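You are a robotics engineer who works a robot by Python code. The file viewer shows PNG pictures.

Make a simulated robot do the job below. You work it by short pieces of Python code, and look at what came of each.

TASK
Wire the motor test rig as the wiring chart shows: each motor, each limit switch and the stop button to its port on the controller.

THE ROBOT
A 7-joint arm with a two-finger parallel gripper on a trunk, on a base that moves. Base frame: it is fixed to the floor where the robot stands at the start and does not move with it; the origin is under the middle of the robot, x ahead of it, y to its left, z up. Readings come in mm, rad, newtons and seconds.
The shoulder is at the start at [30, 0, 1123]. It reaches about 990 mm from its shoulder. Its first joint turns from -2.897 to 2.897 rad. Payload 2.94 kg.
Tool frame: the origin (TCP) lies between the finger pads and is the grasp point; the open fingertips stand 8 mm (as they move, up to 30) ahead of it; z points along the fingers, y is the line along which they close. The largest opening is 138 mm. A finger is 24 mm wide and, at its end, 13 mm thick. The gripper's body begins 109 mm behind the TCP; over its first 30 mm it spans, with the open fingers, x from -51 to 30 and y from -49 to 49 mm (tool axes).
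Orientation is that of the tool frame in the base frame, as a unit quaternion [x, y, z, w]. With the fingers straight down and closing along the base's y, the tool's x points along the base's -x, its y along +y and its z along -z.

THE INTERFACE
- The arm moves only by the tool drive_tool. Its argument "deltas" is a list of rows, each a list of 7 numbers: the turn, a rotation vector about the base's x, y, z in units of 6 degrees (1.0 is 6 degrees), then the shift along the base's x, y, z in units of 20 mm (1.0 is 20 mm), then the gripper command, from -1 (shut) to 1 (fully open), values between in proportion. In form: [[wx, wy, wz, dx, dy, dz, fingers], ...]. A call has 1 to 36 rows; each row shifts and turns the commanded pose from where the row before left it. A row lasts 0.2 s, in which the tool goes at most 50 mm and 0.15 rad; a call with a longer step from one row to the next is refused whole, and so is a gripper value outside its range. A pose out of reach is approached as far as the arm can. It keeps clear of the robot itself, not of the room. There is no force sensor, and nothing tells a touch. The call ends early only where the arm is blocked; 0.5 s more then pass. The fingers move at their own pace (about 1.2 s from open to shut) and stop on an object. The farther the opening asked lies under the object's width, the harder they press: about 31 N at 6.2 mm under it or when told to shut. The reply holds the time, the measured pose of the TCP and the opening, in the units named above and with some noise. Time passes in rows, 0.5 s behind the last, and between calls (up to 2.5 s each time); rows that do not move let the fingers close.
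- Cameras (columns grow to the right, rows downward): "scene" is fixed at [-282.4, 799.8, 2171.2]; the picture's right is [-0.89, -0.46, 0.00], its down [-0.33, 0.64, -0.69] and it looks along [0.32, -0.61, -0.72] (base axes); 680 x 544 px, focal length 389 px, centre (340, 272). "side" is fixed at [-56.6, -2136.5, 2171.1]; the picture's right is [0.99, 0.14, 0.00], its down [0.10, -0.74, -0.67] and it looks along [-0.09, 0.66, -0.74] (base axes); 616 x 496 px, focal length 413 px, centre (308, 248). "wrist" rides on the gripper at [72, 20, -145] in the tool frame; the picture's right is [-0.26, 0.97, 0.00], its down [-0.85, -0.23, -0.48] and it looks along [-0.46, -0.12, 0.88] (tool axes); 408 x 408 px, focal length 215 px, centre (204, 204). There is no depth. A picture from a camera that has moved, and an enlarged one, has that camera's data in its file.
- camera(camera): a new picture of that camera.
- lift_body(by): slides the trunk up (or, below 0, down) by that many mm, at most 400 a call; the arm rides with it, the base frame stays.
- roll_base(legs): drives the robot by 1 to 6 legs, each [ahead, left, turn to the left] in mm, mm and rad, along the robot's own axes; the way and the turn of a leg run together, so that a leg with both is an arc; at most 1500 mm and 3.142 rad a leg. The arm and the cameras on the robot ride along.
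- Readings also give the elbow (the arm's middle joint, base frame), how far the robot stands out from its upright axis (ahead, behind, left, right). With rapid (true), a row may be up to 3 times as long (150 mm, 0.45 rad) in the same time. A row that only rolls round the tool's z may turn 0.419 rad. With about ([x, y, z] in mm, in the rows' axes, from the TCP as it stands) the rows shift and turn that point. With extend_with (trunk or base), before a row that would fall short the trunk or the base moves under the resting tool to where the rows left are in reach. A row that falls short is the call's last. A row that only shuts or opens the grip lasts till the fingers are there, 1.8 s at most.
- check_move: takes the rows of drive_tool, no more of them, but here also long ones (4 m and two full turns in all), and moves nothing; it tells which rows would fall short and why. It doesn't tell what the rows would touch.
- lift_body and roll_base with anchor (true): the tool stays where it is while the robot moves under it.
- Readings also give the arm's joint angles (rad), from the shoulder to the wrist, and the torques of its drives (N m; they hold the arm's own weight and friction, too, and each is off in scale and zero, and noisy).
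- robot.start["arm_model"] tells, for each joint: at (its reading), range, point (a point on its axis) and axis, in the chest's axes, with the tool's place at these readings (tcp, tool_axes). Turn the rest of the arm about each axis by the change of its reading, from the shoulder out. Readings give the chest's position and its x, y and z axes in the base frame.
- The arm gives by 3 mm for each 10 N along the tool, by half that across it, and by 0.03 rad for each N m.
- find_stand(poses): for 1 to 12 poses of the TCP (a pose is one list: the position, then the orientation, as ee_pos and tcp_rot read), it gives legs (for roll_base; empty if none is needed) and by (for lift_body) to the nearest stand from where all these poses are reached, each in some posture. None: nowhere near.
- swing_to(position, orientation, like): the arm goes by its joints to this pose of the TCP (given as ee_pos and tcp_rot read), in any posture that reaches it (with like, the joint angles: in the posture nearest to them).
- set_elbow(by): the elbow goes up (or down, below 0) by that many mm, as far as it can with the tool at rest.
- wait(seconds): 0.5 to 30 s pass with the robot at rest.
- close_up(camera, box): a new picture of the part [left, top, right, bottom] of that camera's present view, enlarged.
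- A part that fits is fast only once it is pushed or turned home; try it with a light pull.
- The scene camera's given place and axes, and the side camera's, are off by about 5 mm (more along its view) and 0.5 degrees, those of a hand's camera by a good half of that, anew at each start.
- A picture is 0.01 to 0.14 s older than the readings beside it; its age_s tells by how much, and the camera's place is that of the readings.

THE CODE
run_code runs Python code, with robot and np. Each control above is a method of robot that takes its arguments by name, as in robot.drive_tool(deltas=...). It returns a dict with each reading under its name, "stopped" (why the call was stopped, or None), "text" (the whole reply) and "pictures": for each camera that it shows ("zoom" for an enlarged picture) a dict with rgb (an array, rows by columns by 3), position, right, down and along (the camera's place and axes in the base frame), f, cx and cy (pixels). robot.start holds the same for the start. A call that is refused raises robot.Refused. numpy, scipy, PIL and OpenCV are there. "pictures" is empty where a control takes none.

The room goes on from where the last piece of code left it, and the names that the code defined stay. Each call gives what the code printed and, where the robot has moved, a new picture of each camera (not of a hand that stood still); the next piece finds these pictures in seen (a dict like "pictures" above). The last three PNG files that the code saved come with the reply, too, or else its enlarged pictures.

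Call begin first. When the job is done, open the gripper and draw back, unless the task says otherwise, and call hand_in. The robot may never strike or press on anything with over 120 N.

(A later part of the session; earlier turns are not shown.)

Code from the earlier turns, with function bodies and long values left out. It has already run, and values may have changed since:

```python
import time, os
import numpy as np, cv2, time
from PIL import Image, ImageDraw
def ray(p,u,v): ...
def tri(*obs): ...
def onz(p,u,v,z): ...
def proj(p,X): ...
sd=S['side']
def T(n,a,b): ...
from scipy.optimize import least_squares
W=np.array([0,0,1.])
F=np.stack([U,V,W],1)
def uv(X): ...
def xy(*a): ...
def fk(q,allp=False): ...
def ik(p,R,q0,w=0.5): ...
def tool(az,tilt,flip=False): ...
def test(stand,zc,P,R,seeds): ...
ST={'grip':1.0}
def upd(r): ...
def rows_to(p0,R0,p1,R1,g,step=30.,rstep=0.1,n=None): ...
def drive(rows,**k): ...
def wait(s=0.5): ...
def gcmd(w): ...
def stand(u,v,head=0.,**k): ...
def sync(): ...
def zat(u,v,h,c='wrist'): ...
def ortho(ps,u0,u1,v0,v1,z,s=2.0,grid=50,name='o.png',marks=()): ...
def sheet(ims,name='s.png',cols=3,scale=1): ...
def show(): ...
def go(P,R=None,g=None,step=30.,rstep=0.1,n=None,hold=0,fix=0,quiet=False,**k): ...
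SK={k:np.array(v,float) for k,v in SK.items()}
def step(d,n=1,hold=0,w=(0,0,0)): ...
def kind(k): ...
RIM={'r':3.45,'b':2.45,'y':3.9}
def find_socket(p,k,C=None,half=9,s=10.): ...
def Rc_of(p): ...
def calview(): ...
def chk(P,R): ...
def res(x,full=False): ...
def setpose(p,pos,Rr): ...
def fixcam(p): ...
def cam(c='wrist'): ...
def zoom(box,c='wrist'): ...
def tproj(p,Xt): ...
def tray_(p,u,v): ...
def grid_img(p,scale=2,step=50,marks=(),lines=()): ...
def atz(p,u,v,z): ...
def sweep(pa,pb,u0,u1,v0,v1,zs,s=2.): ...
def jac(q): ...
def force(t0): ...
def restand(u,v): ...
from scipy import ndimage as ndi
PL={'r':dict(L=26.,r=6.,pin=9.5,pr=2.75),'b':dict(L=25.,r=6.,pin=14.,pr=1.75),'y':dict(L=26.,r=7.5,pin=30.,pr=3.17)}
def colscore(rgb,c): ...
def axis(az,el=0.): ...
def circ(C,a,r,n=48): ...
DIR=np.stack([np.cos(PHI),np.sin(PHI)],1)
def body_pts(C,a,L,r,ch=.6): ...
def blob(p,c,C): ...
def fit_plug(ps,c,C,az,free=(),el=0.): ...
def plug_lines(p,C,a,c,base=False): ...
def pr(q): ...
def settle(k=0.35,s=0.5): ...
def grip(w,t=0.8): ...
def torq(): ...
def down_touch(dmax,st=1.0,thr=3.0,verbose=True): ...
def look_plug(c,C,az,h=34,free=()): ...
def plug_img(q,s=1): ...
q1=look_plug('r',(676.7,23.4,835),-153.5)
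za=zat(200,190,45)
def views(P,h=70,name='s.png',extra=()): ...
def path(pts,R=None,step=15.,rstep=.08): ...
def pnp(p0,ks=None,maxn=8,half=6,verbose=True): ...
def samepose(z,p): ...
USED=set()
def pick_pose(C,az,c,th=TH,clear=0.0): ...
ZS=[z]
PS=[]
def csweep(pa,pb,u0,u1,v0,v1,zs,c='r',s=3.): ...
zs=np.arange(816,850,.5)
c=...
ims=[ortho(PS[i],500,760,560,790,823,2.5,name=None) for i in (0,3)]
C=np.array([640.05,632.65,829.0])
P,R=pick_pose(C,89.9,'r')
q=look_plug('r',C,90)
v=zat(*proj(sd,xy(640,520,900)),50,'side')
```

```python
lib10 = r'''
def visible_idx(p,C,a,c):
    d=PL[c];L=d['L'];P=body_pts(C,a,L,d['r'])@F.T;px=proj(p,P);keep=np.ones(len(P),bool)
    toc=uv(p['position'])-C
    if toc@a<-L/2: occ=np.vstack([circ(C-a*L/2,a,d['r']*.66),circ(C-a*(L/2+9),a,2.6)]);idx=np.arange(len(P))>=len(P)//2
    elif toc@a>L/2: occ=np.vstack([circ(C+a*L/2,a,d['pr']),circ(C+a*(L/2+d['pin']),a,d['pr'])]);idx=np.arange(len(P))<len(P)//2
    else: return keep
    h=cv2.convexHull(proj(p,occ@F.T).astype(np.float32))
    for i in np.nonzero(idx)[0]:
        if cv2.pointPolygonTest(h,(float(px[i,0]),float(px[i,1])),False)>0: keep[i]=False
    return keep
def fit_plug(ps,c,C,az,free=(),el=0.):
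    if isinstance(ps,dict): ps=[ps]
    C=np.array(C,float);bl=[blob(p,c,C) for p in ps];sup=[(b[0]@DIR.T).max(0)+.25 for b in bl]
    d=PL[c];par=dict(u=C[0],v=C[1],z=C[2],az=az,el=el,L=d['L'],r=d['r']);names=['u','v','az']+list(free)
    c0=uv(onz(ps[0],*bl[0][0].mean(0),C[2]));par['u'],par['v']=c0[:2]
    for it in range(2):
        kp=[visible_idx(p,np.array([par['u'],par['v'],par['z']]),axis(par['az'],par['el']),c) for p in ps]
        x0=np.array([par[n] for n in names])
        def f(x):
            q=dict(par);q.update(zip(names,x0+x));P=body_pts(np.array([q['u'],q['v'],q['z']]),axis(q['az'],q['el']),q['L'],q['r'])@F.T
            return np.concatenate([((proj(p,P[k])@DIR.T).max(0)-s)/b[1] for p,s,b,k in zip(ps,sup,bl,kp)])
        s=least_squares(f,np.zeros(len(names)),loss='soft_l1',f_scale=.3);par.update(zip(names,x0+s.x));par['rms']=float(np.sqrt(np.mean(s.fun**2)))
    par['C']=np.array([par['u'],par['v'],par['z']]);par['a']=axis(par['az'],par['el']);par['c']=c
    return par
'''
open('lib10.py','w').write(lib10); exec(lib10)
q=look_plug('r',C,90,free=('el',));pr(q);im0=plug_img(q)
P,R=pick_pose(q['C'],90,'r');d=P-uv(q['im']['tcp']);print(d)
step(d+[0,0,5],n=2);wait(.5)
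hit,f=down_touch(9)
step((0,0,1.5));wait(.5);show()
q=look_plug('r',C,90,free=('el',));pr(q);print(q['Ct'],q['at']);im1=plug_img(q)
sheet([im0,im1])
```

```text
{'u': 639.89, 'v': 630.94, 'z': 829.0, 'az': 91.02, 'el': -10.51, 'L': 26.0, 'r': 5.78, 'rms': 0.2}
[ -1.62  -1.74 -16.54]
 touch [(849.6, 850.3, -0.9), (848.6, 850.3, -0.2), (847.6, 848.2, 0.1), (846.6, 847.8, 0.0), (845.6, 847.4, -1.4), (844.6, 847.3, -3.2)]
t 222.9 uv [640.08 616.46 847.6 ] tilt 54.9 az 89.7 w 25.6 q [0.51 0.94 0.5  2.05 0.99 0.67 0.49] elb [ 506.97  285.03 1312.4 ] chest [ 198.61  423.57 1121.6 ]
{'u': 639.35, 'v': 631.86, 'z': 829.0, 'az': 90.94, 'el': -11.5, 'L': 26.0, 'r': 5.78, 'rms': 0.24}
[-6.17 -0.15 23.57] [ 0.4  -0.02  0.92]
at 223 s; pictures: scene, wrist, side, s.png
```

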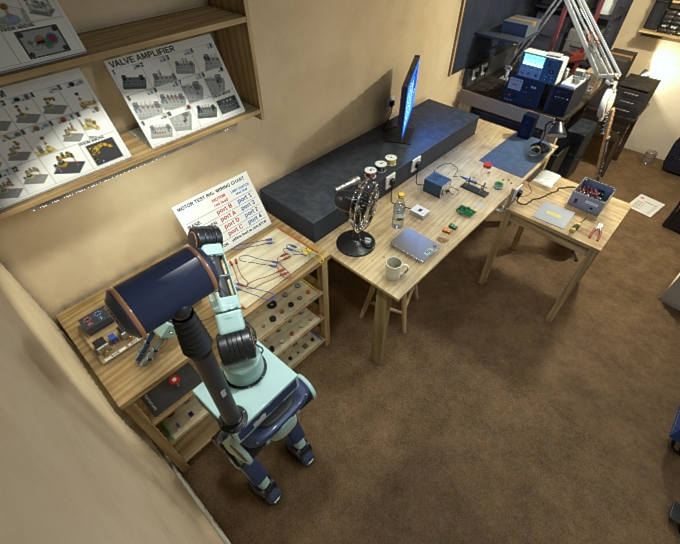

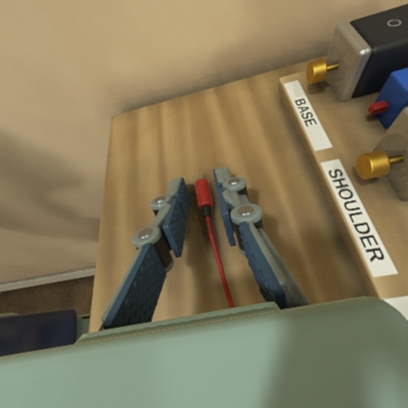

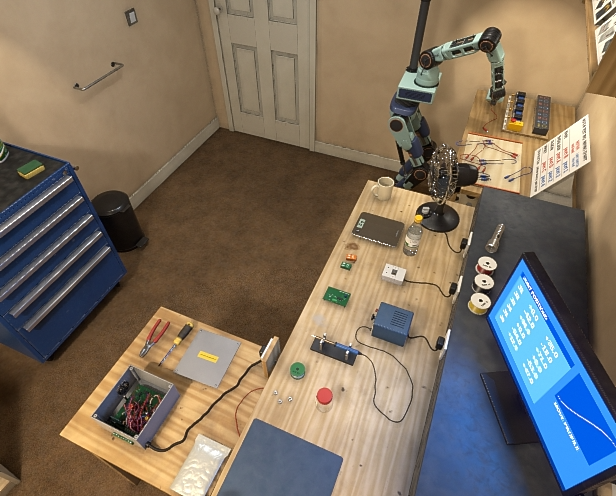

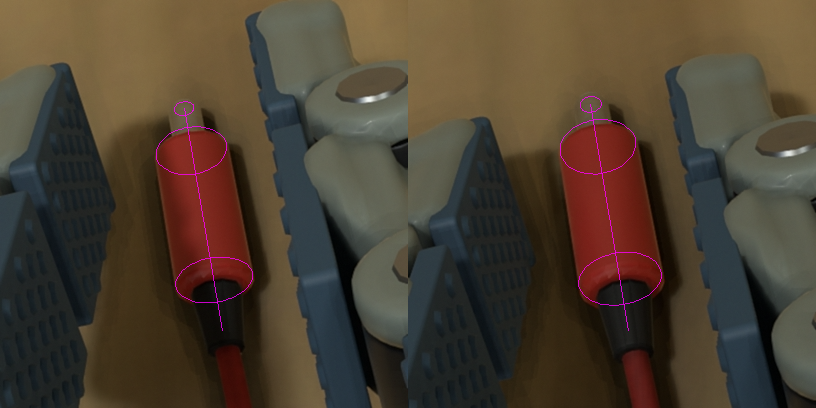

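```python
ims=[]
for v in (ZS[0],ZS[1],ZS[4]):
    print(uv(v['position']))
    ortho(v,630,650,600,662,829.1,20,grid=5,name='t.png');ims.append(Image.open('t.png').copy())
os.remove('t.png')
sheet(ims,cols=1,scale=.9)
```

```text
[ 648.62  581.3  1107.81]
[ 668.51  620.8  1136.54]
[ 589.61  641.31 1167.7 ]
at 223 s; pictures: s.png
```

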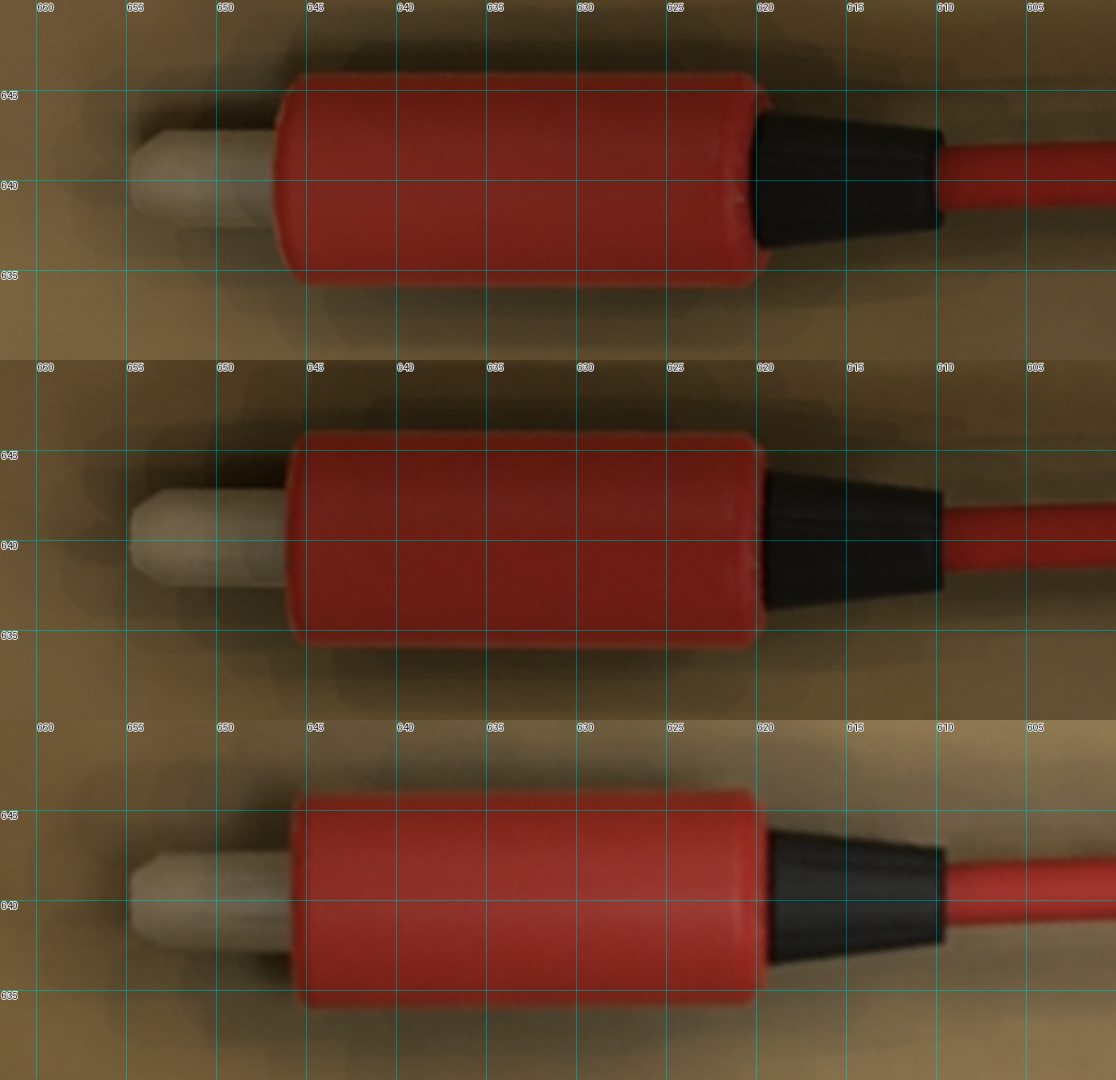

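```python
lib11 = r'''
PL['r'].update(L=26.,r=5.88,pin=9.,pr=2.7)
def body_pts(C,a,L,r,ch=.9):
    return np.vstack([circ(C+a*L/2,a,r-ch),circ(C+a*(L/2-ch),a,r),circ(C-a*(L/2-ch),a,r),circ(C-a*L/2,a,r-ch)])
def hull(p,P):
    h=cv2.convexHull(proj(p,P).astype(np.float32))[:,0];return np.vstack([h,h[:1]])
def plug_lines(p,C,a,c,base=False):
    d=PL[c];L=d['L'];T=(lambda X:X) if base else (lambda X:X@F.T)
    pin=np.vstack([circ(C+a*L/2,a,d['pr']),circ(C+a*(L/2+d['pin']-d['pr']*.66),a,d['pr']),circ(C+a*(L/2+d['pin']),a,d['pr']*.5)])
    rel=np.vstack([circ(C-a*L/2,a,3.9),circ(C-a*(L/2+10),a,2.7)])
    return [hull(p,T(body_pts(C,a,L,d['r']))),hull(p,T(pin)),hull(p,T(rel))]
def hand_lines(p,H): return plug_lines(p,p['tcp']+p['Rt']@H['C'],p['Rt']@H['a'],H['c'],True)
def hand_img(H,scale=1,h=34):
    p=cam();z=zat(*tproj(p,H['C']+H['a']*PL[H['c']]['pin']*.4),h);return z,grid_img(z,scale,0,lines=hand_lines(z,H))
'''
open('lib11.py','w').write(lib11); exec(lib11)
q=look_plug('r',C,90);pr(q);print(q['Ct'],q['at']);im0=plug_img(q)
print(grip(0,1.0))
q=look_plug('r',C,90);pr(q);print(q['Ct'],q['at']);im1=plug_img(q)
H=dict(C=q['Ct'].copy(),a=q['at'].copy(),c='r')
step((0,0,40),n=4);wait(.5);z,im2=hand_img(H);show()
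sheet([im0,im1,im2])
```

```text
{'u': 639.32, 'v': 631.61, 'z': 829.0, 'az': 89.66, 'el': 0.0, 'L': 26.0, 'r': 5.88, 'rms': 0.6}
[-6.32 -0.18 23.36] [ 0.57 -0.    0.82]
12.1
{'u': 637.48, 'v': 633.05, 'z': 829.0, 'az': 90.75, 'el': 0.0, 'L': 26.0, 'r': 5.88, 'rms': 1.72}
[-5.8  -1.65 24.18] [ 0.57 -0.02  0.82]
t 226.6 uv [640.15 614.42 884.9 ] tilt 54.9 az 89.7 w 12.1 q [0.51 0.83 0.51 2.08 0.99 0.72 0.56] elb [ 483.79  298.9  1341.9 ] chest [ 198.7   423.59 1121.6 ]
at 227 s; pictures: scene, wrist, side, s.png
```

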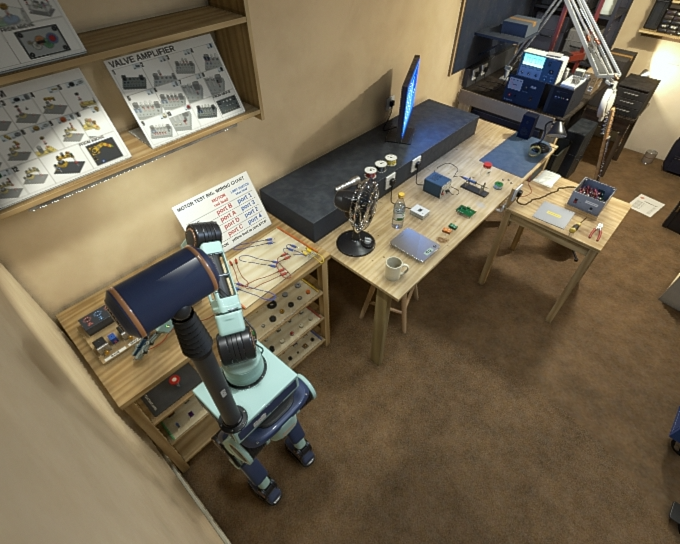

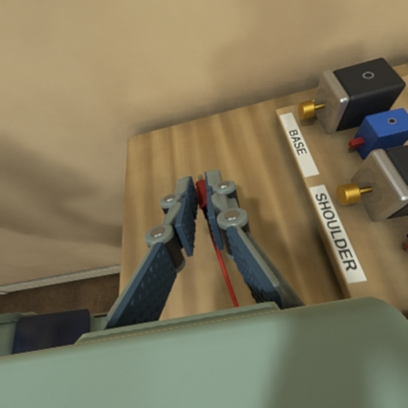

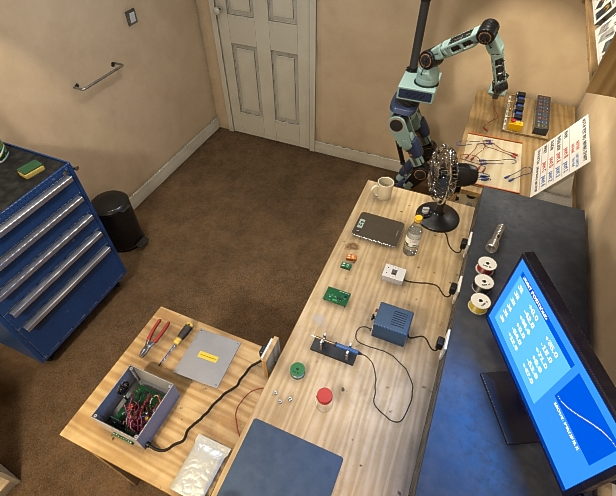

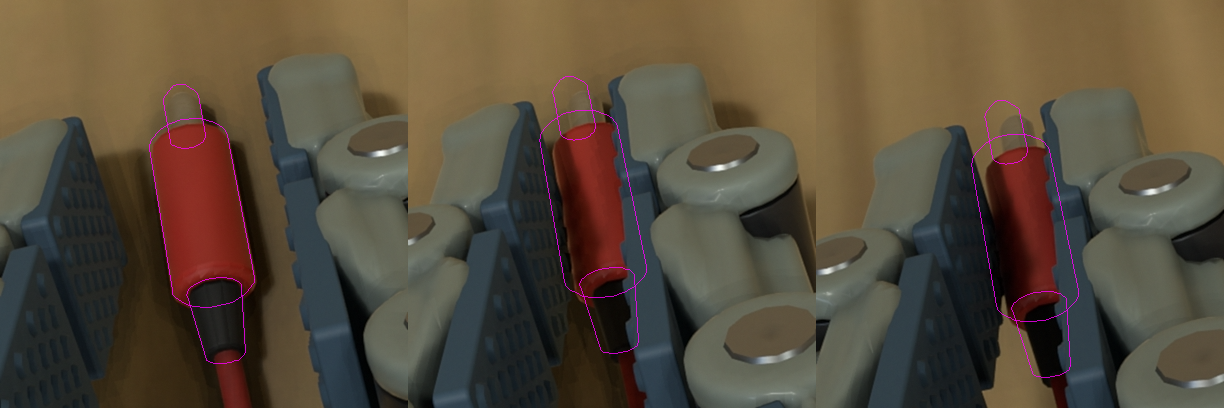

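```python
lib12 = r'''
PL['r']['r']=5.8
def cross_(t,y,lo,hi,rising):
    i=np.nonzero((t>=lo)&(t<=hi))[0];g=np.gradient(ndi.gaussian_filter1d(y,2.))*(1 if rising else -1)
    j=i[np.argmax(g[i])];w=np.clip(g[j-6:j+7]-g[j]*.3,0,None);return float((t[j-6:j+7]*w).sum()/w.sum()),float(g[j])
def hand_fit(z,H,nconst,th,verbose=True,win=3.0):
    """nconst: height of plug centre over the TCP at grasp (along the then vertical). fits along-axis shift and pitch, y from front part"""
    c=H['c'];d=PL[c];L=d['L'];t_=np.radians(th);n=np.array([np.sin(t_),0,-np.cos(t_)]);a0=np.array([np.cos(t_),0,np.sin(t_)])
    cs=colscore(z['rgb'],c);A=z['rgb'].astype(np.float32)
    ch={'r':A[...,0]-A[...,1],'b':A[...,2]-A[...,0],'y':(A[...,0]+A[...,1])/2-A[...,2]*1.5}[c]
    x=np.array([H['C']@a0,np.arcsin(H['a']@n)]);y=H['C'][1]
    def mk(x): return a0*x[0]+n*nconst+np.array([0,y,0]),a0*np.cos(x[1])+n*np.sin(x[1])
    for it in range(3):
        C,a=mk(x);p0=tproj(z,C);e=tproj(z,C+a*10)-p0;ppm=z['f']/((z['tcp']+z['Rt']@C-z['position'])@z['along']);e/=np.linalg.norm(e);l=np.array([-e[1],e[0]])
        t=np.arange(-34*ppm,34*ppm,.5)
        def prof(im,offs): return np.mean([ndi.map_coordinates(im,(p0+np.outer(t,e)+l*o*ppm-.5).T[::-1],order=1,mode='nearest') for o in offs],0)
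        def pred(x):
            C,a=mk(x);s=lambda P:((tproj(z,P)-p0)@e).max()
            return np.array([s(body_pts(C,a,L,d['r'])),s(circ(C-a*L/2,a,d.get('rr',3.9))),s(circ(C-a*(L/2+10),a,1.75))])
        pc=prof(ch,(-.6,-.3,0,.3));m=pred(x);w=win*ppm
        ob=[cross_(t,pc,m[0]-w,m[0]+w,False),cross_(t,pc,m[1]-w,m[1]+w,True),cross_(t,pc,m[2]-w,m[2]+w,False)]
        o=np.array([b[0] for b in ob]);s=least_squares(lambda x:(pred(x)-o)/ppm,x);x=s.x
    C,a=mk(x)
    if verbose: print(' hand C',C,'pitch %.1f'%np.degrees(x[1]),'res',s.fun,'edge',np.round([b[1] for b in ob],1))
    return dict(C=C,a=a,c=c,n=nconst,th=th)
'''
open('lib12.py','w').write(lib12); exec(lib12)
nconst=829.1-uv(q['im']['tcp'])[2];print(nconst)
H=dict(C=np.array([-6.3,0,23.4]),a=np.array([np.cos(np.radians(55)),0,np.sin(np.radians(55))]),c='r')
H0=hand_fit(q['im'],H,nconst,55);H=hand_fit(z,H,nconst,55)
sheet([grid_img(q['im'],2,0,lines=hand_lines(q['im'],H0)),grid_img(z,2,0,lines=hand_lines(z,H))],scale=.8)
```

```text
-18.530456582378292
 hand C [-7.19  0.   22.04] pitch -2.5 res [-0.    0.04 -0.03] edge [8.8 7.1 3.4]
 hand C [-7.19  0.   22.03] pitch -2.7 res [-0.01  0.08 -0.07] edge [7.8 6.3 3. ]
at 227 s; pictures: s.png
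```

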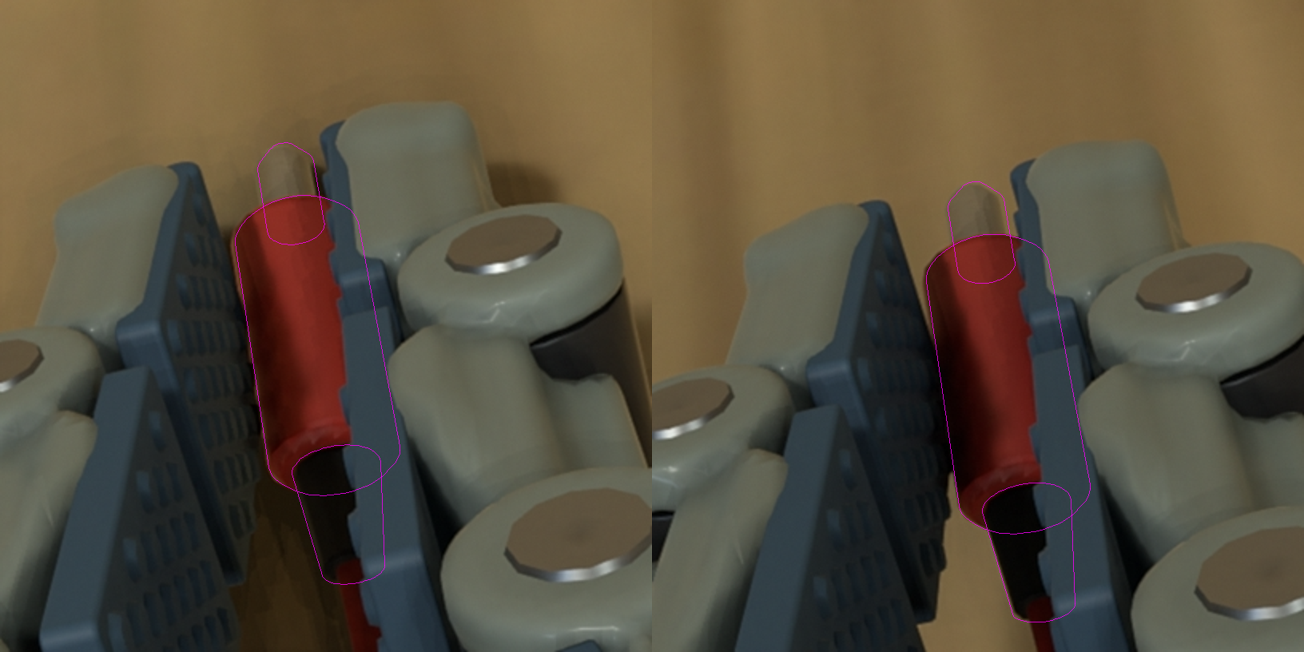

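```python
lib13 = r'''
def tip_t(H): d=PL[H['c']];return H['C']+H['a']*(d['L']/2+d['pin'])
def ins_R(H,az): return tool(az,np.degrees(np.arctan2(H['a'][0],H['a'][2])))
def ins_P(H,R,k,h): return SK[k]+np.array([0,0,h])-uv(R@tip_t(H))
def sock_line(p,k,r=None): return np.vstack([proj(p,circ(SK[k],W,r or RIM[kind(k)])@F.T)]*2)[:49]
def aim(H,k,img=True,ks=None):
    """where the pin tip is, relative to socket k, by a socket-registered picture"""
    p=pnp(cam(),ks,verbose=False);tip=uv(p['tcp']+p['Rt']@tip_t(H));a=uv(p['Rt']@H['a'])
    z=samepose(zat(*tproj(p,H['C']+H['a']*PL[H['c']]['pin']*.7),34),p)
    e=tip-SK[k];print(' tip-socket',e,'lean',np.degrees(a[:2]),'pnp shift',uv(p['tcp']-ST['p']))
    return e,a,z
def aim_img(z,H,k,s=1): return grid_img(z,s,0,lines=hand_lines(z,H)+[sock_line(z,k)])
def trunk(by):
    upd(robot.lift_body(by=by,anchor=True));settle(.7,.8)
'''
open('lib13.py','w').write(lib13); exec(lib13)
go((650,600,1010),step=15,quiet=True)
trunk(-100);show()
R=ins_R(H,0)
print(chk((700,600,1020),R)['text'])
go((700,600,1020),R,step=15,rstep=.08,quiet=True);show()
go(ins_P(H,R,'mS',30),R,step=12,quiet=True);print(settle());show()
e,a,z=aim(H,'mS');H1=hand_fit(z,H,H['n'],55)
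v=zat(*proj(sd,xy(720,520,900)),50,'side')
sheet([aim_img(z,H,'mS'),v])
```

```text
t 231.9 uv [ 650.97  601.07 1010.3 ] tilt 54.9 az 89.9 w 12.1 q [0.58 0.32 0.55 1.98 0.9  1.15 1.03] elb [ 355.59  362.53 1357.1 ] chest [ 198.99  423.25 1024.5 ]
every row is in reach
t 237.9 uv [ 699.29  599.   1020.9 ] tilt 32.1 az 0.3 w 12.1 q [ 0.12  0.04  0.62  2.03 -0.48  0.64  0.83] elb [ 269.74  438.28 1383.1 ] chest [ 198.99  423.25 1024.5 ]
[-1.86 -0.5   0.18]
t 240.9 uv [779.29 602.88 949.7 ] tilt 32.1 az 0.2 w 12.1 q [ 0.04  0.35  0.55  1.89 -0.81  0.57  1.05] elb [ 379.19  434.32 1350.3 ] chest [ 198.2   423.57 1022.9 ]
 tip-socket [-0.72 -0.02 30.71] lean [-0.2   0.16] pnp shift [1.27 0.42 0.59]
 hand C [-7.16  0.   22.09] pitch -1.5 res [-0.01  0.06 -0.05] edge [ 4.2 10.2  5.5]
at 241 s; pictures: scene, wrist, side, s.png
```

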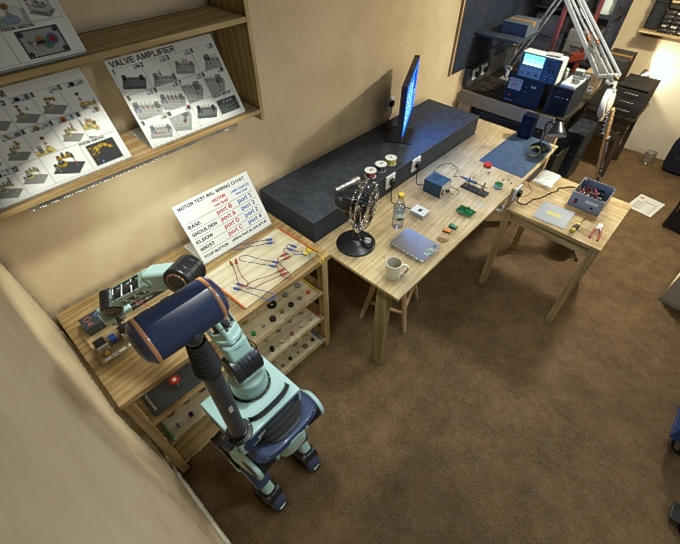

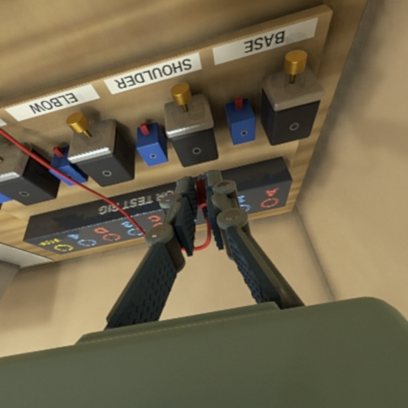

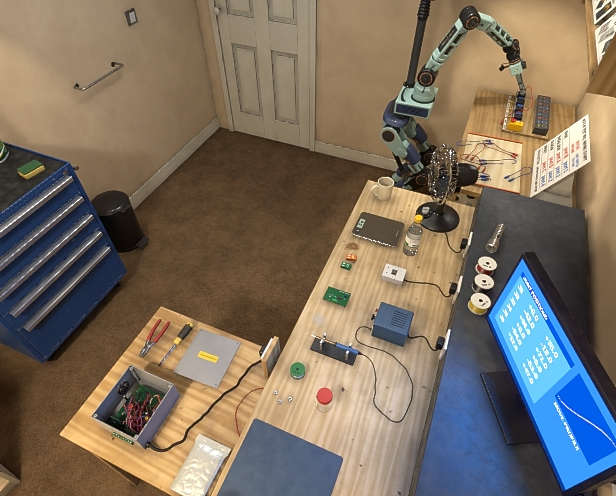

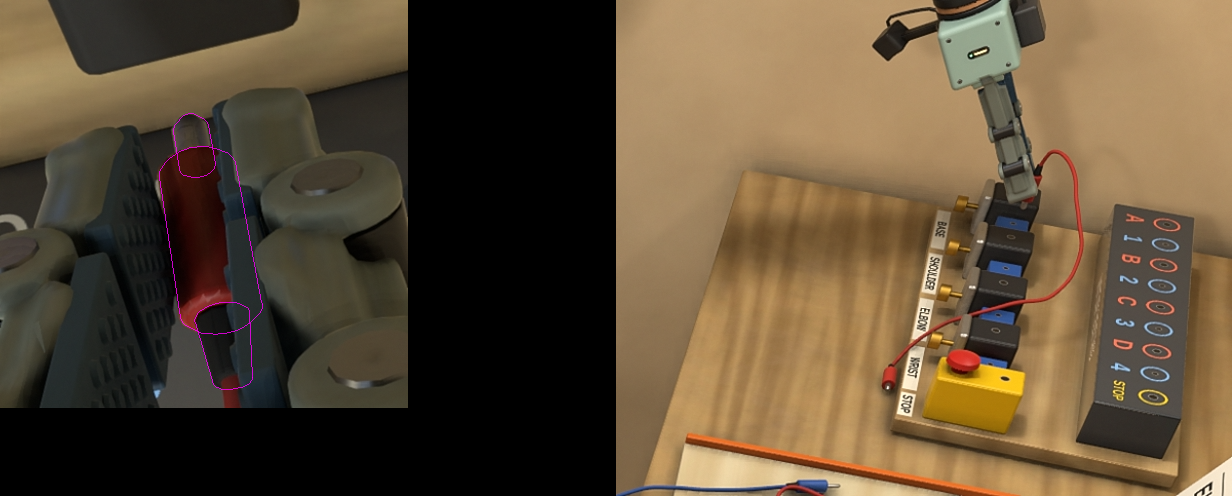

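```python
step(-e+[0,0,3],n=4);wait(.6)
ims=[]
for i in range(4):
    e,a,z=aim(H,'mS');ims.append(aim_img(z,H,'mS'))
    if np.hypot(*e[:2])<0.5: break
    step([-e[0]*.8,-e[1]*.8,0]);wait(.6)
sheet([aim_img(z,H,'mS',2)])
```

```text
tip-socket [ 0.69 -0.16  2.8 ] lean [-0.2   0.16] pnp shift [0.35 0.55 0.39]
 tip-socket [-0.04 -0.84  2.75] lean [-0.2   0.15] pnp shift [1.05 0.31 0.03]
 tip-socket [0.06 0.62 2.68] lean [-0.2   0.16] pnp shift [ 1.7  -0.05  0.06]
 tip-socket [-0.03 -0.79  2.66] lean [-0.2   0.15] pnp shift [0.44 0.   1.04]
at 247 s; pictures: scene, wrist, side, s.png
```

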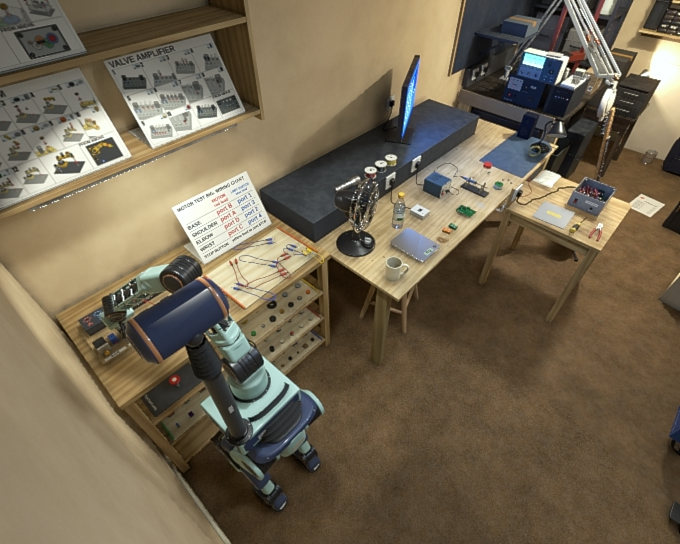

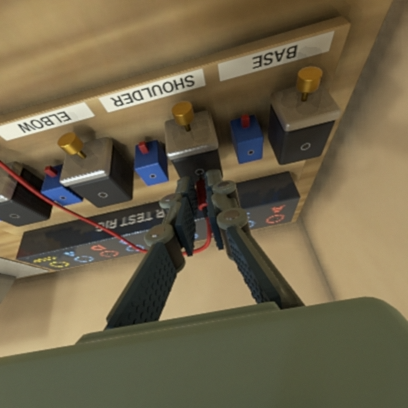

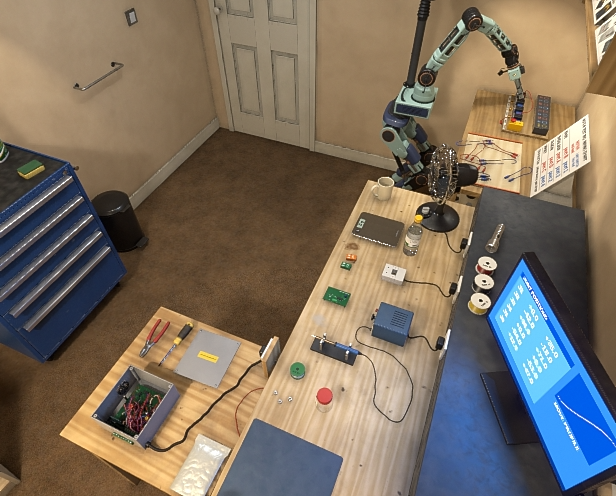

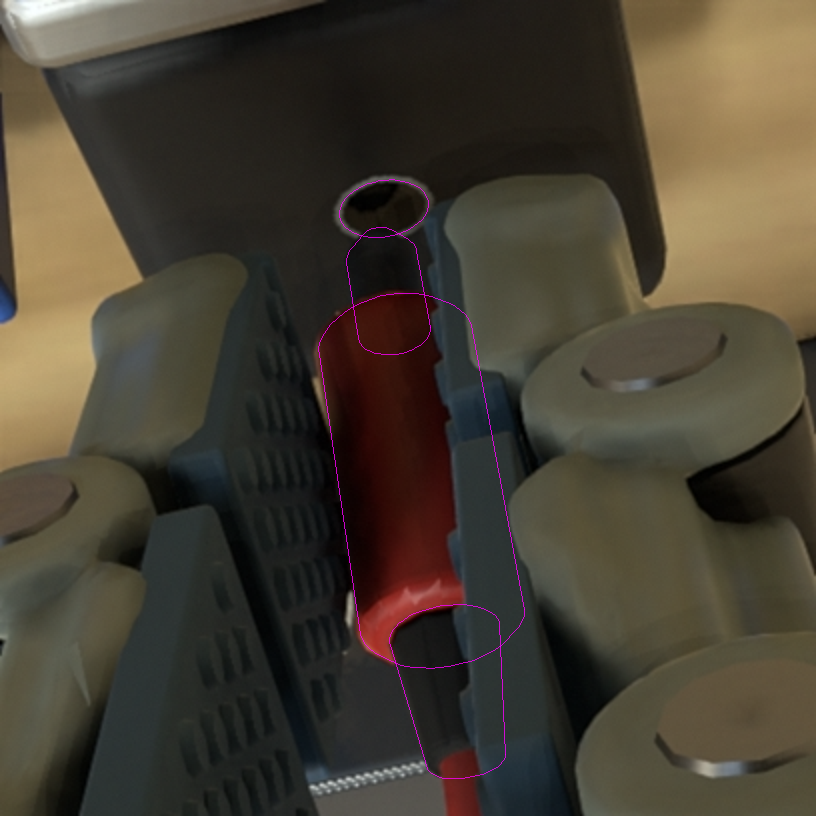

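```python
def push(n,st=1.0,fmax=12,t0=None,z0=None):
    t0=torq() if t0 is None else t0;z0=uv(ST['p']) if z0 is None else z0
    for i in range(n):
        step((0,0,-st));wait(.5);f=force(t0);print('  cmd %.1f'%(uv(ST['pc'])[2]-z0[2]),'meas',uv(ST['p'])-z0,'F',f,ST['r']['gripper_width'])
        if f[2]<-fmax: break
    return t0,z0
t0,z0=push(9,fmax=8)
e,a,z=aim(H,'mS');H1=hand_fit(z,H,H['n'],55)
sheet([aim_img(z,H,'mS',2)])
```

```text
cmd -0.2 meas [0.  0.  0.1] F [-0.16  0.02  0.01] 12.1
  cmd -1.2 meas [-0.7  -1.81 -0.8 ] F [-0.24 -0.12  0.21] 12.1
  cmd -2.2 meas [-3.15 -0.14 -1.4 ] F [ 0.74 -0.03 -0.32] 12.1
  cmd -3.2 meas [-1.95 -1.29 -4.4 ] F [ 1.06 -1.89 -1.73] 12.1
  cmd -4.2 meas [-2.07 -1.22 -4.6 ] F [-0.18 -0.99 -2.42] 12.1
  cmd -5.2 meas [-2.55 -0.51 -3.  ] F [-0.82 -0.95 -3.36] 12.1
  cmd -6.2 meas [-2.38 -0.37 -3.4 ] F [ 1.04 -0.02 -4.22] 12.1
  cmd -7.2 meas [-1.79  0.19 -5.2 ] F [ 2.63  0.84 -4.93] 12.1
  cmd -8.2 meas [-1.99  0.14 -5.4 ] F [ 1.55  0.53 -5.82] 12.1
 tip-socket [-0.45  0.29 -3.07] lean [-0.02  0.14] pnp shift [ 0.78 -0.41  0.75]
 hand C [-7.11  0.   22.16] pitch -0.3 res [-0.01  0.07 -0.06] edge [ 5.  12.3  6.9]
at 256 s; pictures: scene, wrist, side, s.png
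```

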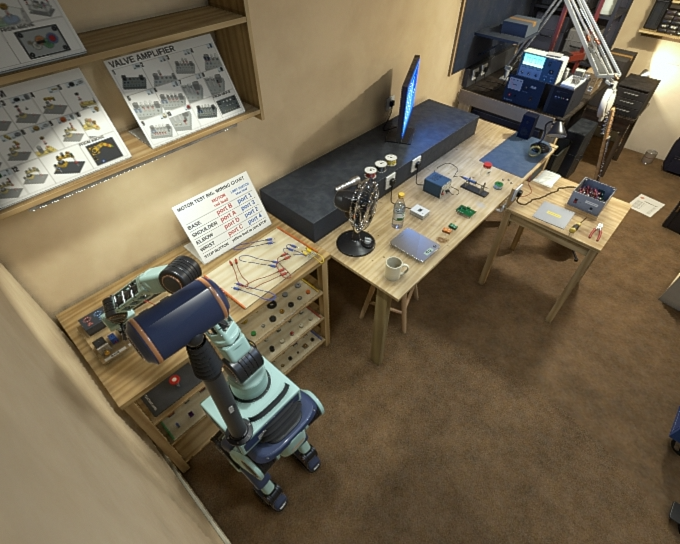

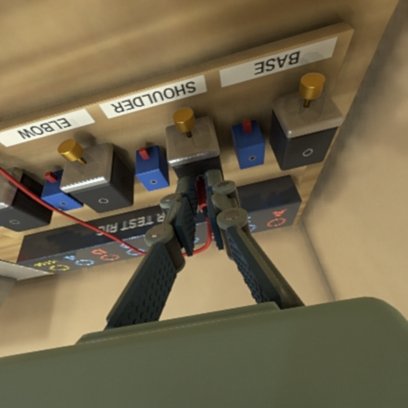

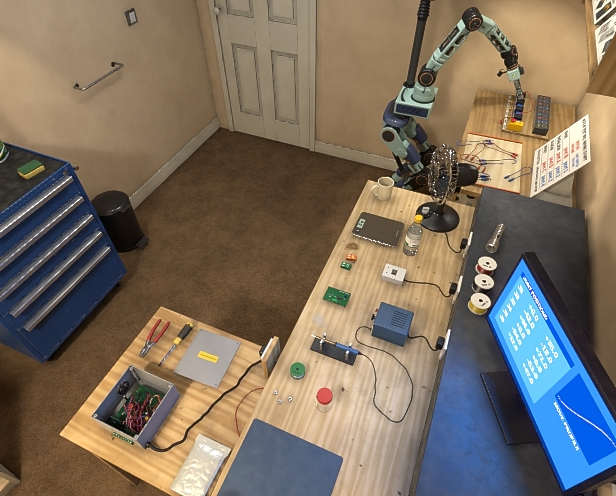

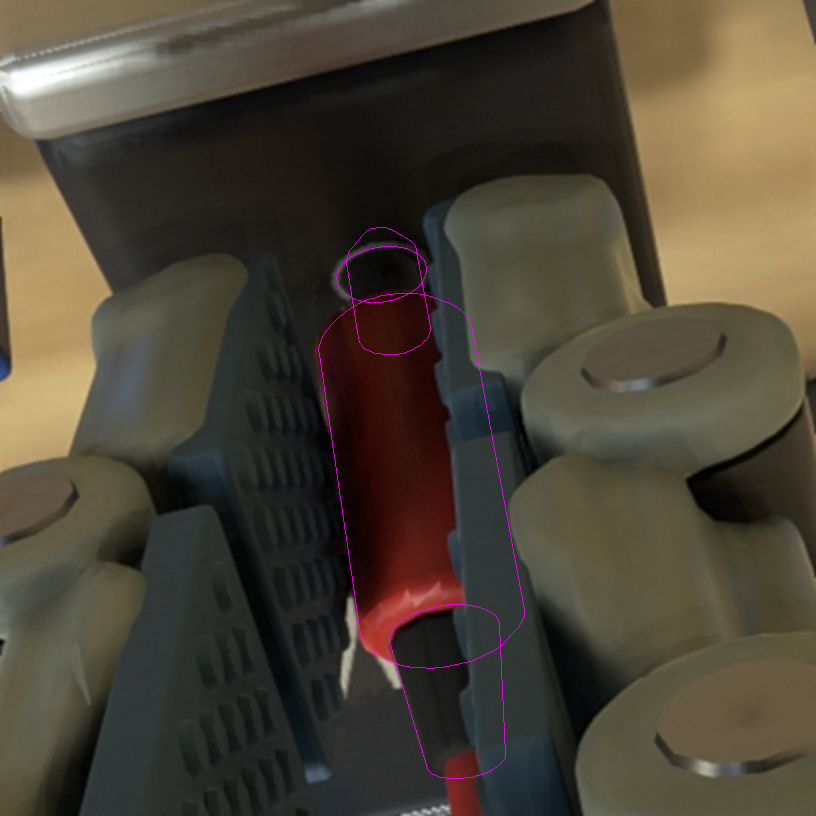

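```python
push(14,fmax=20,t0=t0,z0=z0)
e,a,z=aim(H,'mS');H1=hand_fit(z,H,H['n'],55)
v=zat(*proj(sd,xy(SK['mS'])),50,'side')
sheet([aim_img(z,H,'mS',1),v])
```

```text
cmd -9.2 meas [-1.99  0.14 -5.4 ] F [ 1.28  0.46 -5.51] 12.1
  cmd -10.2 meas [-2.21 -0.22 -5.  ] F [ 1.39  0.74 -7.2 ] 12.1
  cmd -11.2 meas [-2.4  -0.27 -5.2 ] F [-1.98  0.69 -7.28] 12.1
  cmd -12.2 meas [-2.31 -1.07 -7.1 ] F [ 0.39  0.81 -8.35] 12.1
  cmd -13.2 meas [-2.49 -1.21 -7.6 ] F [ -0.36   0.05 -10.27] 12.1
  cmd -14.2 meas [-1.75 -0.42 -6.4 ] F [  0.74   0.8  -10.59] 12.1
  cmd -15.2 meas [ -3.3   -0.38 -10.  ] F [ 0.58  0.83 -8.54] 12.1
  cmd -16.2 meas [-2.06  0.02 -9.5 ] F [ 0.72  0.81 -8.56] 12.1
  cmd -17.2 meas [ -3.12  -1.16 -10.4 ] F [  1.78   1.66 -10.61] 12.1
  cmd -18.2 meas [ -3.19  -1.28 -10.4 ] F [  0.3    0.79 -12.71] 12.1
  cmd -19.2 meas [ -3.19  -1.28 -10.5 ] F [  1.72   0.02 -14.75] 12.1
  cmd -20.2 meas [ -3.19  -1.28 -10.5 ] F [  1.74  -0.14 -14.64] 12.1
  cmd -21.2 meas [ -3.29  -1.3  -10.5 ] F [  0.31   0.76 -17.72] 12.1
  cmd -22.2 meas [ -3.31  -1.21 -10.5 ] F [  0.42   0.97 -19.6 ] 12.1
 tip-socket [-0.43  0.29 -8.87] lean [0.57 0.09] pnp shift [ 1.75  0.96 -0.12]
 hand C [-7.12  0.   22.14] pitch -0.0 res [-0.    0.04 -0.04] edge [ 1.4 11.2  6.2]
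at 268 s; pictures: scene, wrist, side, s.png
```

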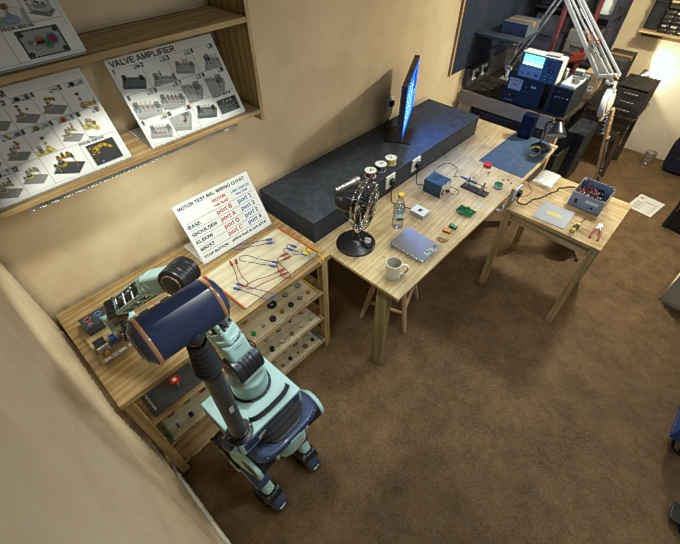

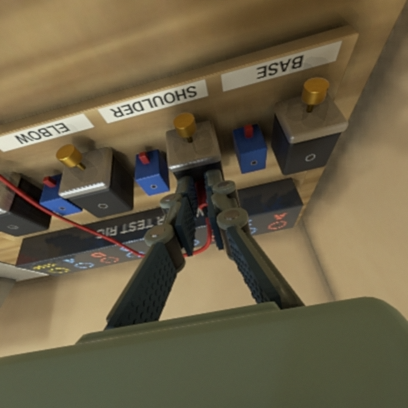

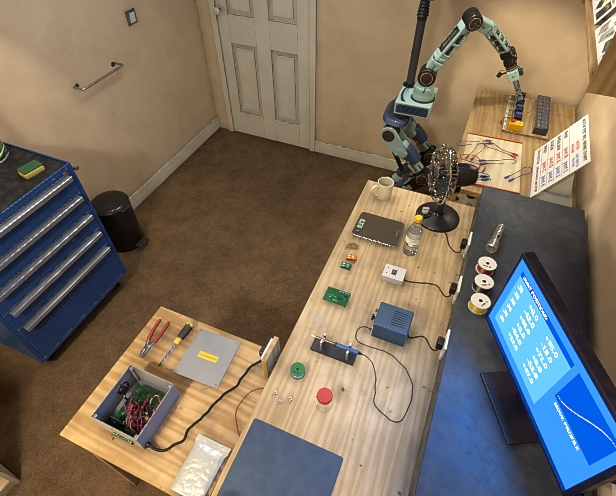

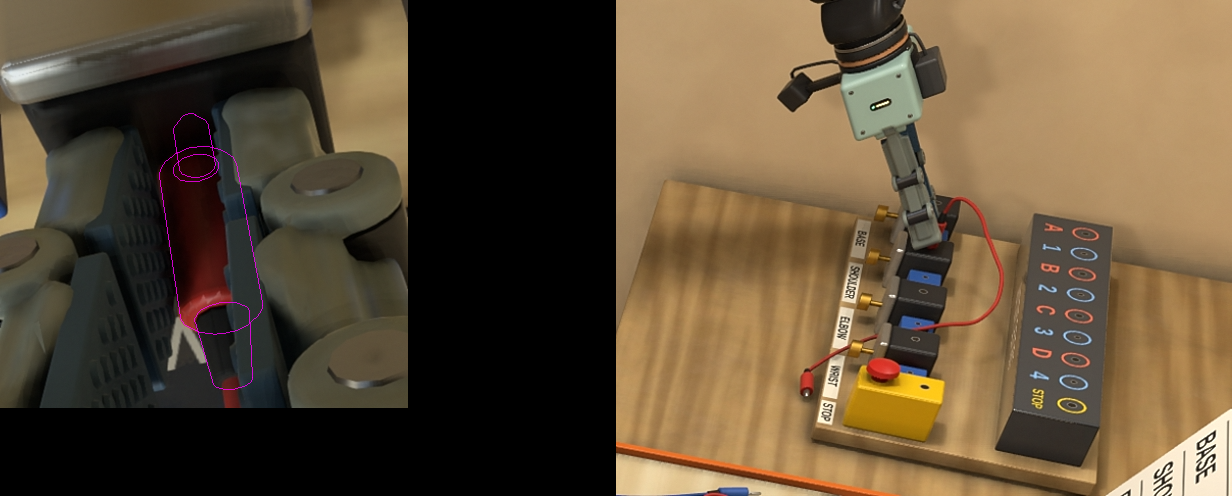

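```python
def unload(t0,target=0.0,verbose=True):
    for i in range(8):
        f=force(t0)
        if abs(f[2]-target)<1.0: break
        step((0,0,np.clip((target-f[2])/1.9,-6,6)));wait(.5)
    f=force(t0)
    if verbose: print('  F',f,'meas',uv(ST['p']))
    return f
unload(t0);unload(t0,3.5);e,a,z=aim(H,'mS')
unload(t0,-2)
grip(24);USED.add('mS')
zt=uv(ST['R'][:,2]);step(-zt*35,n=4);wait(.5)
def inspect(k,c):
    p=pnp(cam(),verbose=False);d=PL[c];C=SK[k]+[0,0,d['L']/2];z=samepose(zat(*proj(p,xy(C)),34),p)
    return grid_img(z,1,0,lines=plug_lines(z,C,-W,c)[::2]),z
i1,z=inspect('mS','r')
step((-30,0,60),n=5);grip(138);go((680,450,1030),tool(0,0),quiet=True);settle()
def survey(z=826,box=(540,1010,230,770),s=2.3,name='o.png'):
    p=cam();ps=[zat(u,v,68) for u in (68,204,340) for v in (68,204)];ortho([p]+ps,*box,z,s,name=name);return p
p=survey()
sheet([i1,z])
```

```text
F [1.94 1.79 0.99] meas [779.12 602.74 910.9 ]
  F [1.91 1.41 2.55] meas [779.22 602.76 910.9 ]
 tip-socket [-0.51  0.28 -8.84] lean [-0.44  0.04] pnp shift [ 1.71  0.95 -0.08]
  F [-0.84  0.32 -1.23] meas [779.05 602.62 910.8 ]
at 284 s; pictures: scene, wrist, side, o.png, s.png
```

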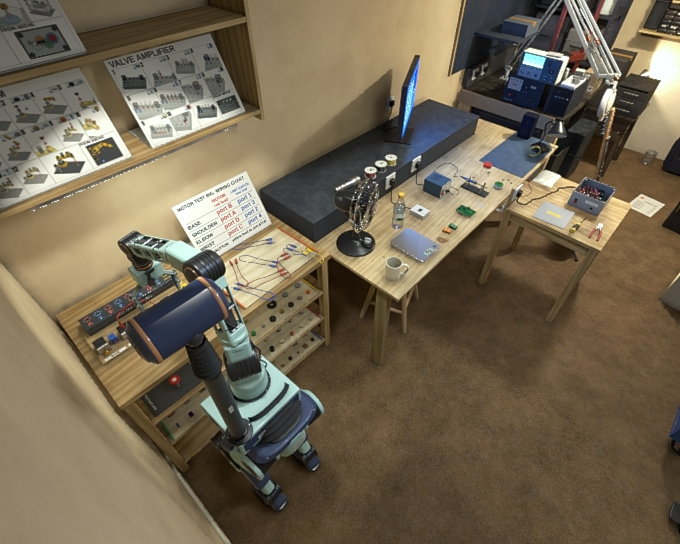

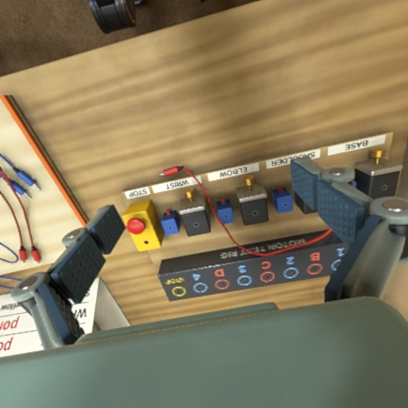

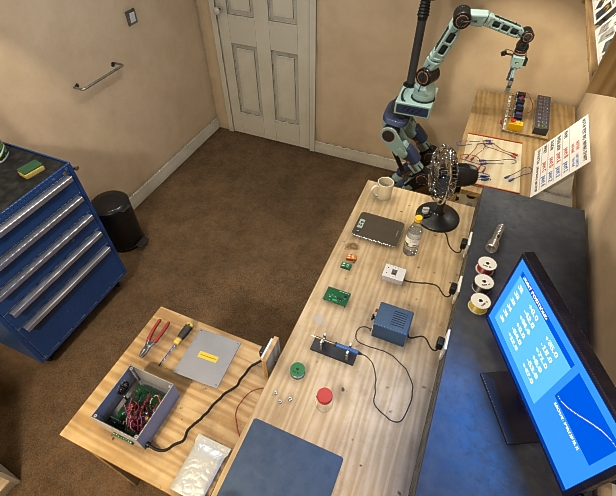

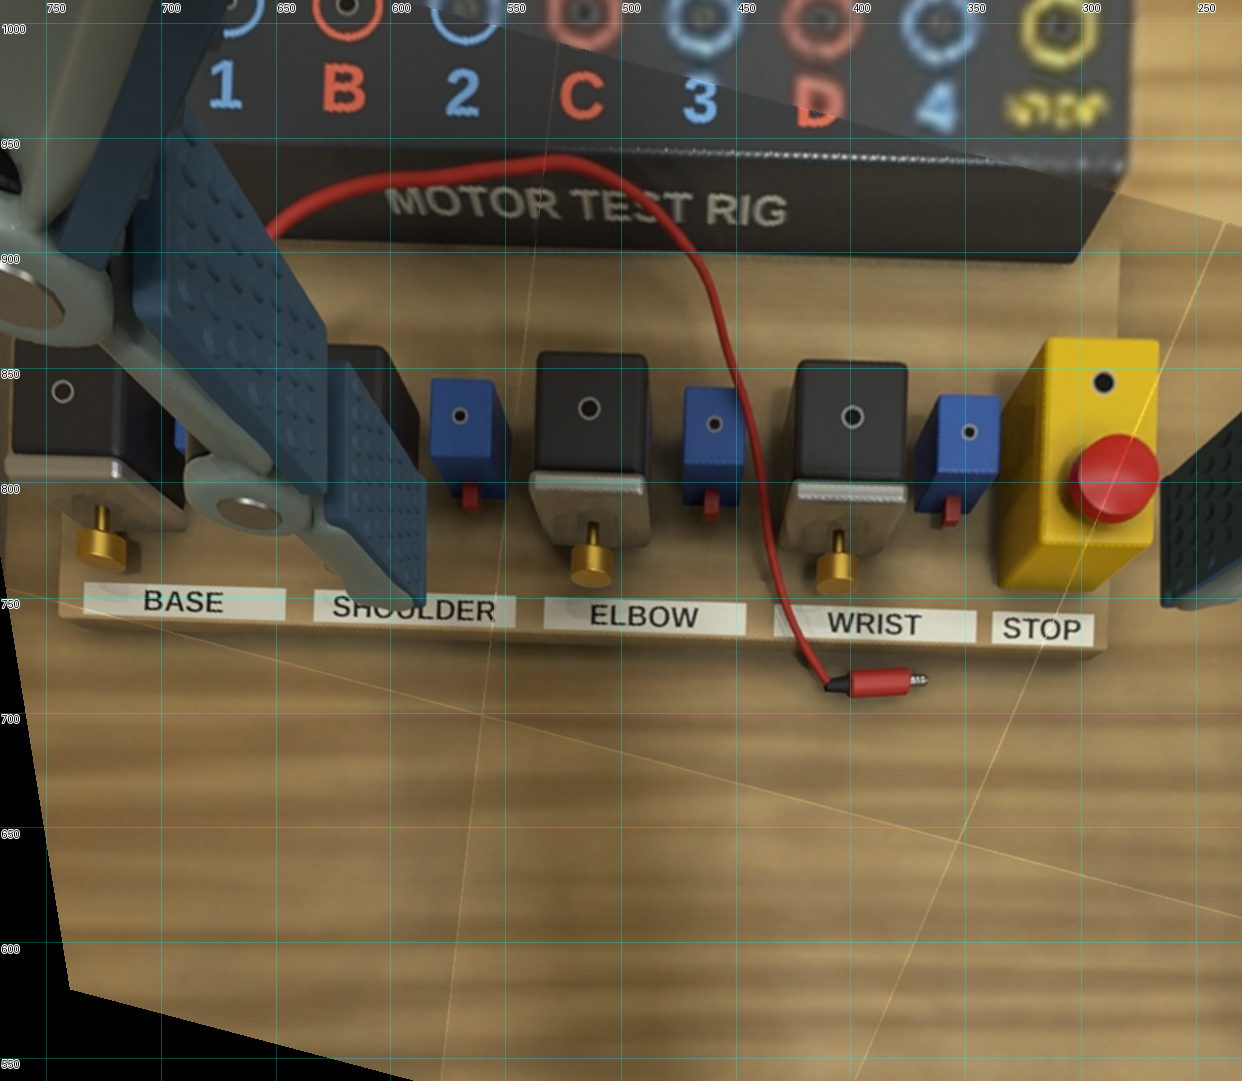

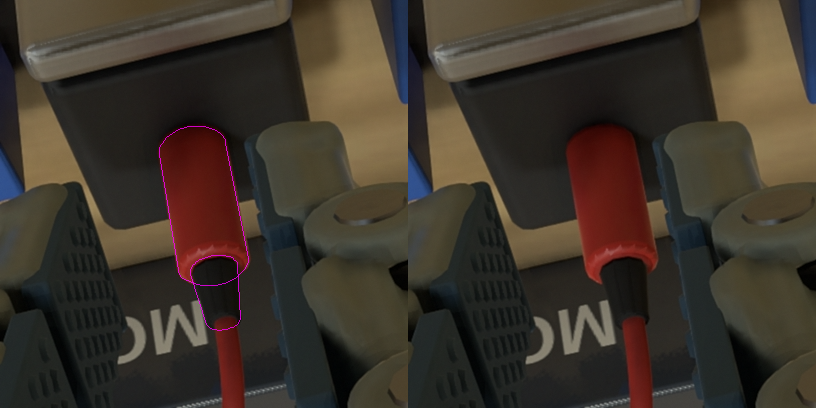

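```python
go((780,390,980),tool(0,0),quiet=True);settle();p=pnp(cam())
z1=samepose(zat(*proj(p,xy(720,400,830)),51),p)
q=fit_plug(z1,'r',(713,387,829),-88);pr(q);print(uv(p['position']))
go((660,400,960),tool(0,0),quiet=True);settle();p=pnp(cam())
z2=samepose(zat(*proj(p,xy(720,400,830)),51),p)
q=fit_plug([z1,z2],'r',(713,387,829),-88,('z','el'));pr(q);print(uv(p['position']))
ims=[]
for v in (z1,z2):
    ortho(v,690,770,345,455,838,6,grid=10,name='t.png');ims.append(Image.open('t.png').copy())
os.remove('t.png');sheet(ims)
```

```text
pnp ['C', '3', 'D', '4', 'STOP', 'mE', 'lS', 'lE', 'lW', 'stop'] dtcp [-0.54  0.4   0.49] drot [ 0.08  0.06 -0.01] rms 0.007
{'u': 711.82, 'v': 389.71, 'z': 829.0, 'az': -85.83, 'el': 0.0, 'L': 26.0, 'r': 5.8, 'rms': 0.1}
[ 708.84  413.54 1125.63]
 pnp ['mE', 'mW', 'lE', 'lW', 'stop'] dtcp [-0.67  0.77  0.31] drot [-0.03  0.02  0.01] rms 0.003
{'u': 711.79, 'v': 389.77, 'z': 830.07, 'az': -86.0, 'el': -3.69, 'L': 26.0, 'r': 5.8, 'rms': 0.16}
[ 588.01  422.27 1108.92]
at 287 s; pictures: scene, wrist, side, s.png
```

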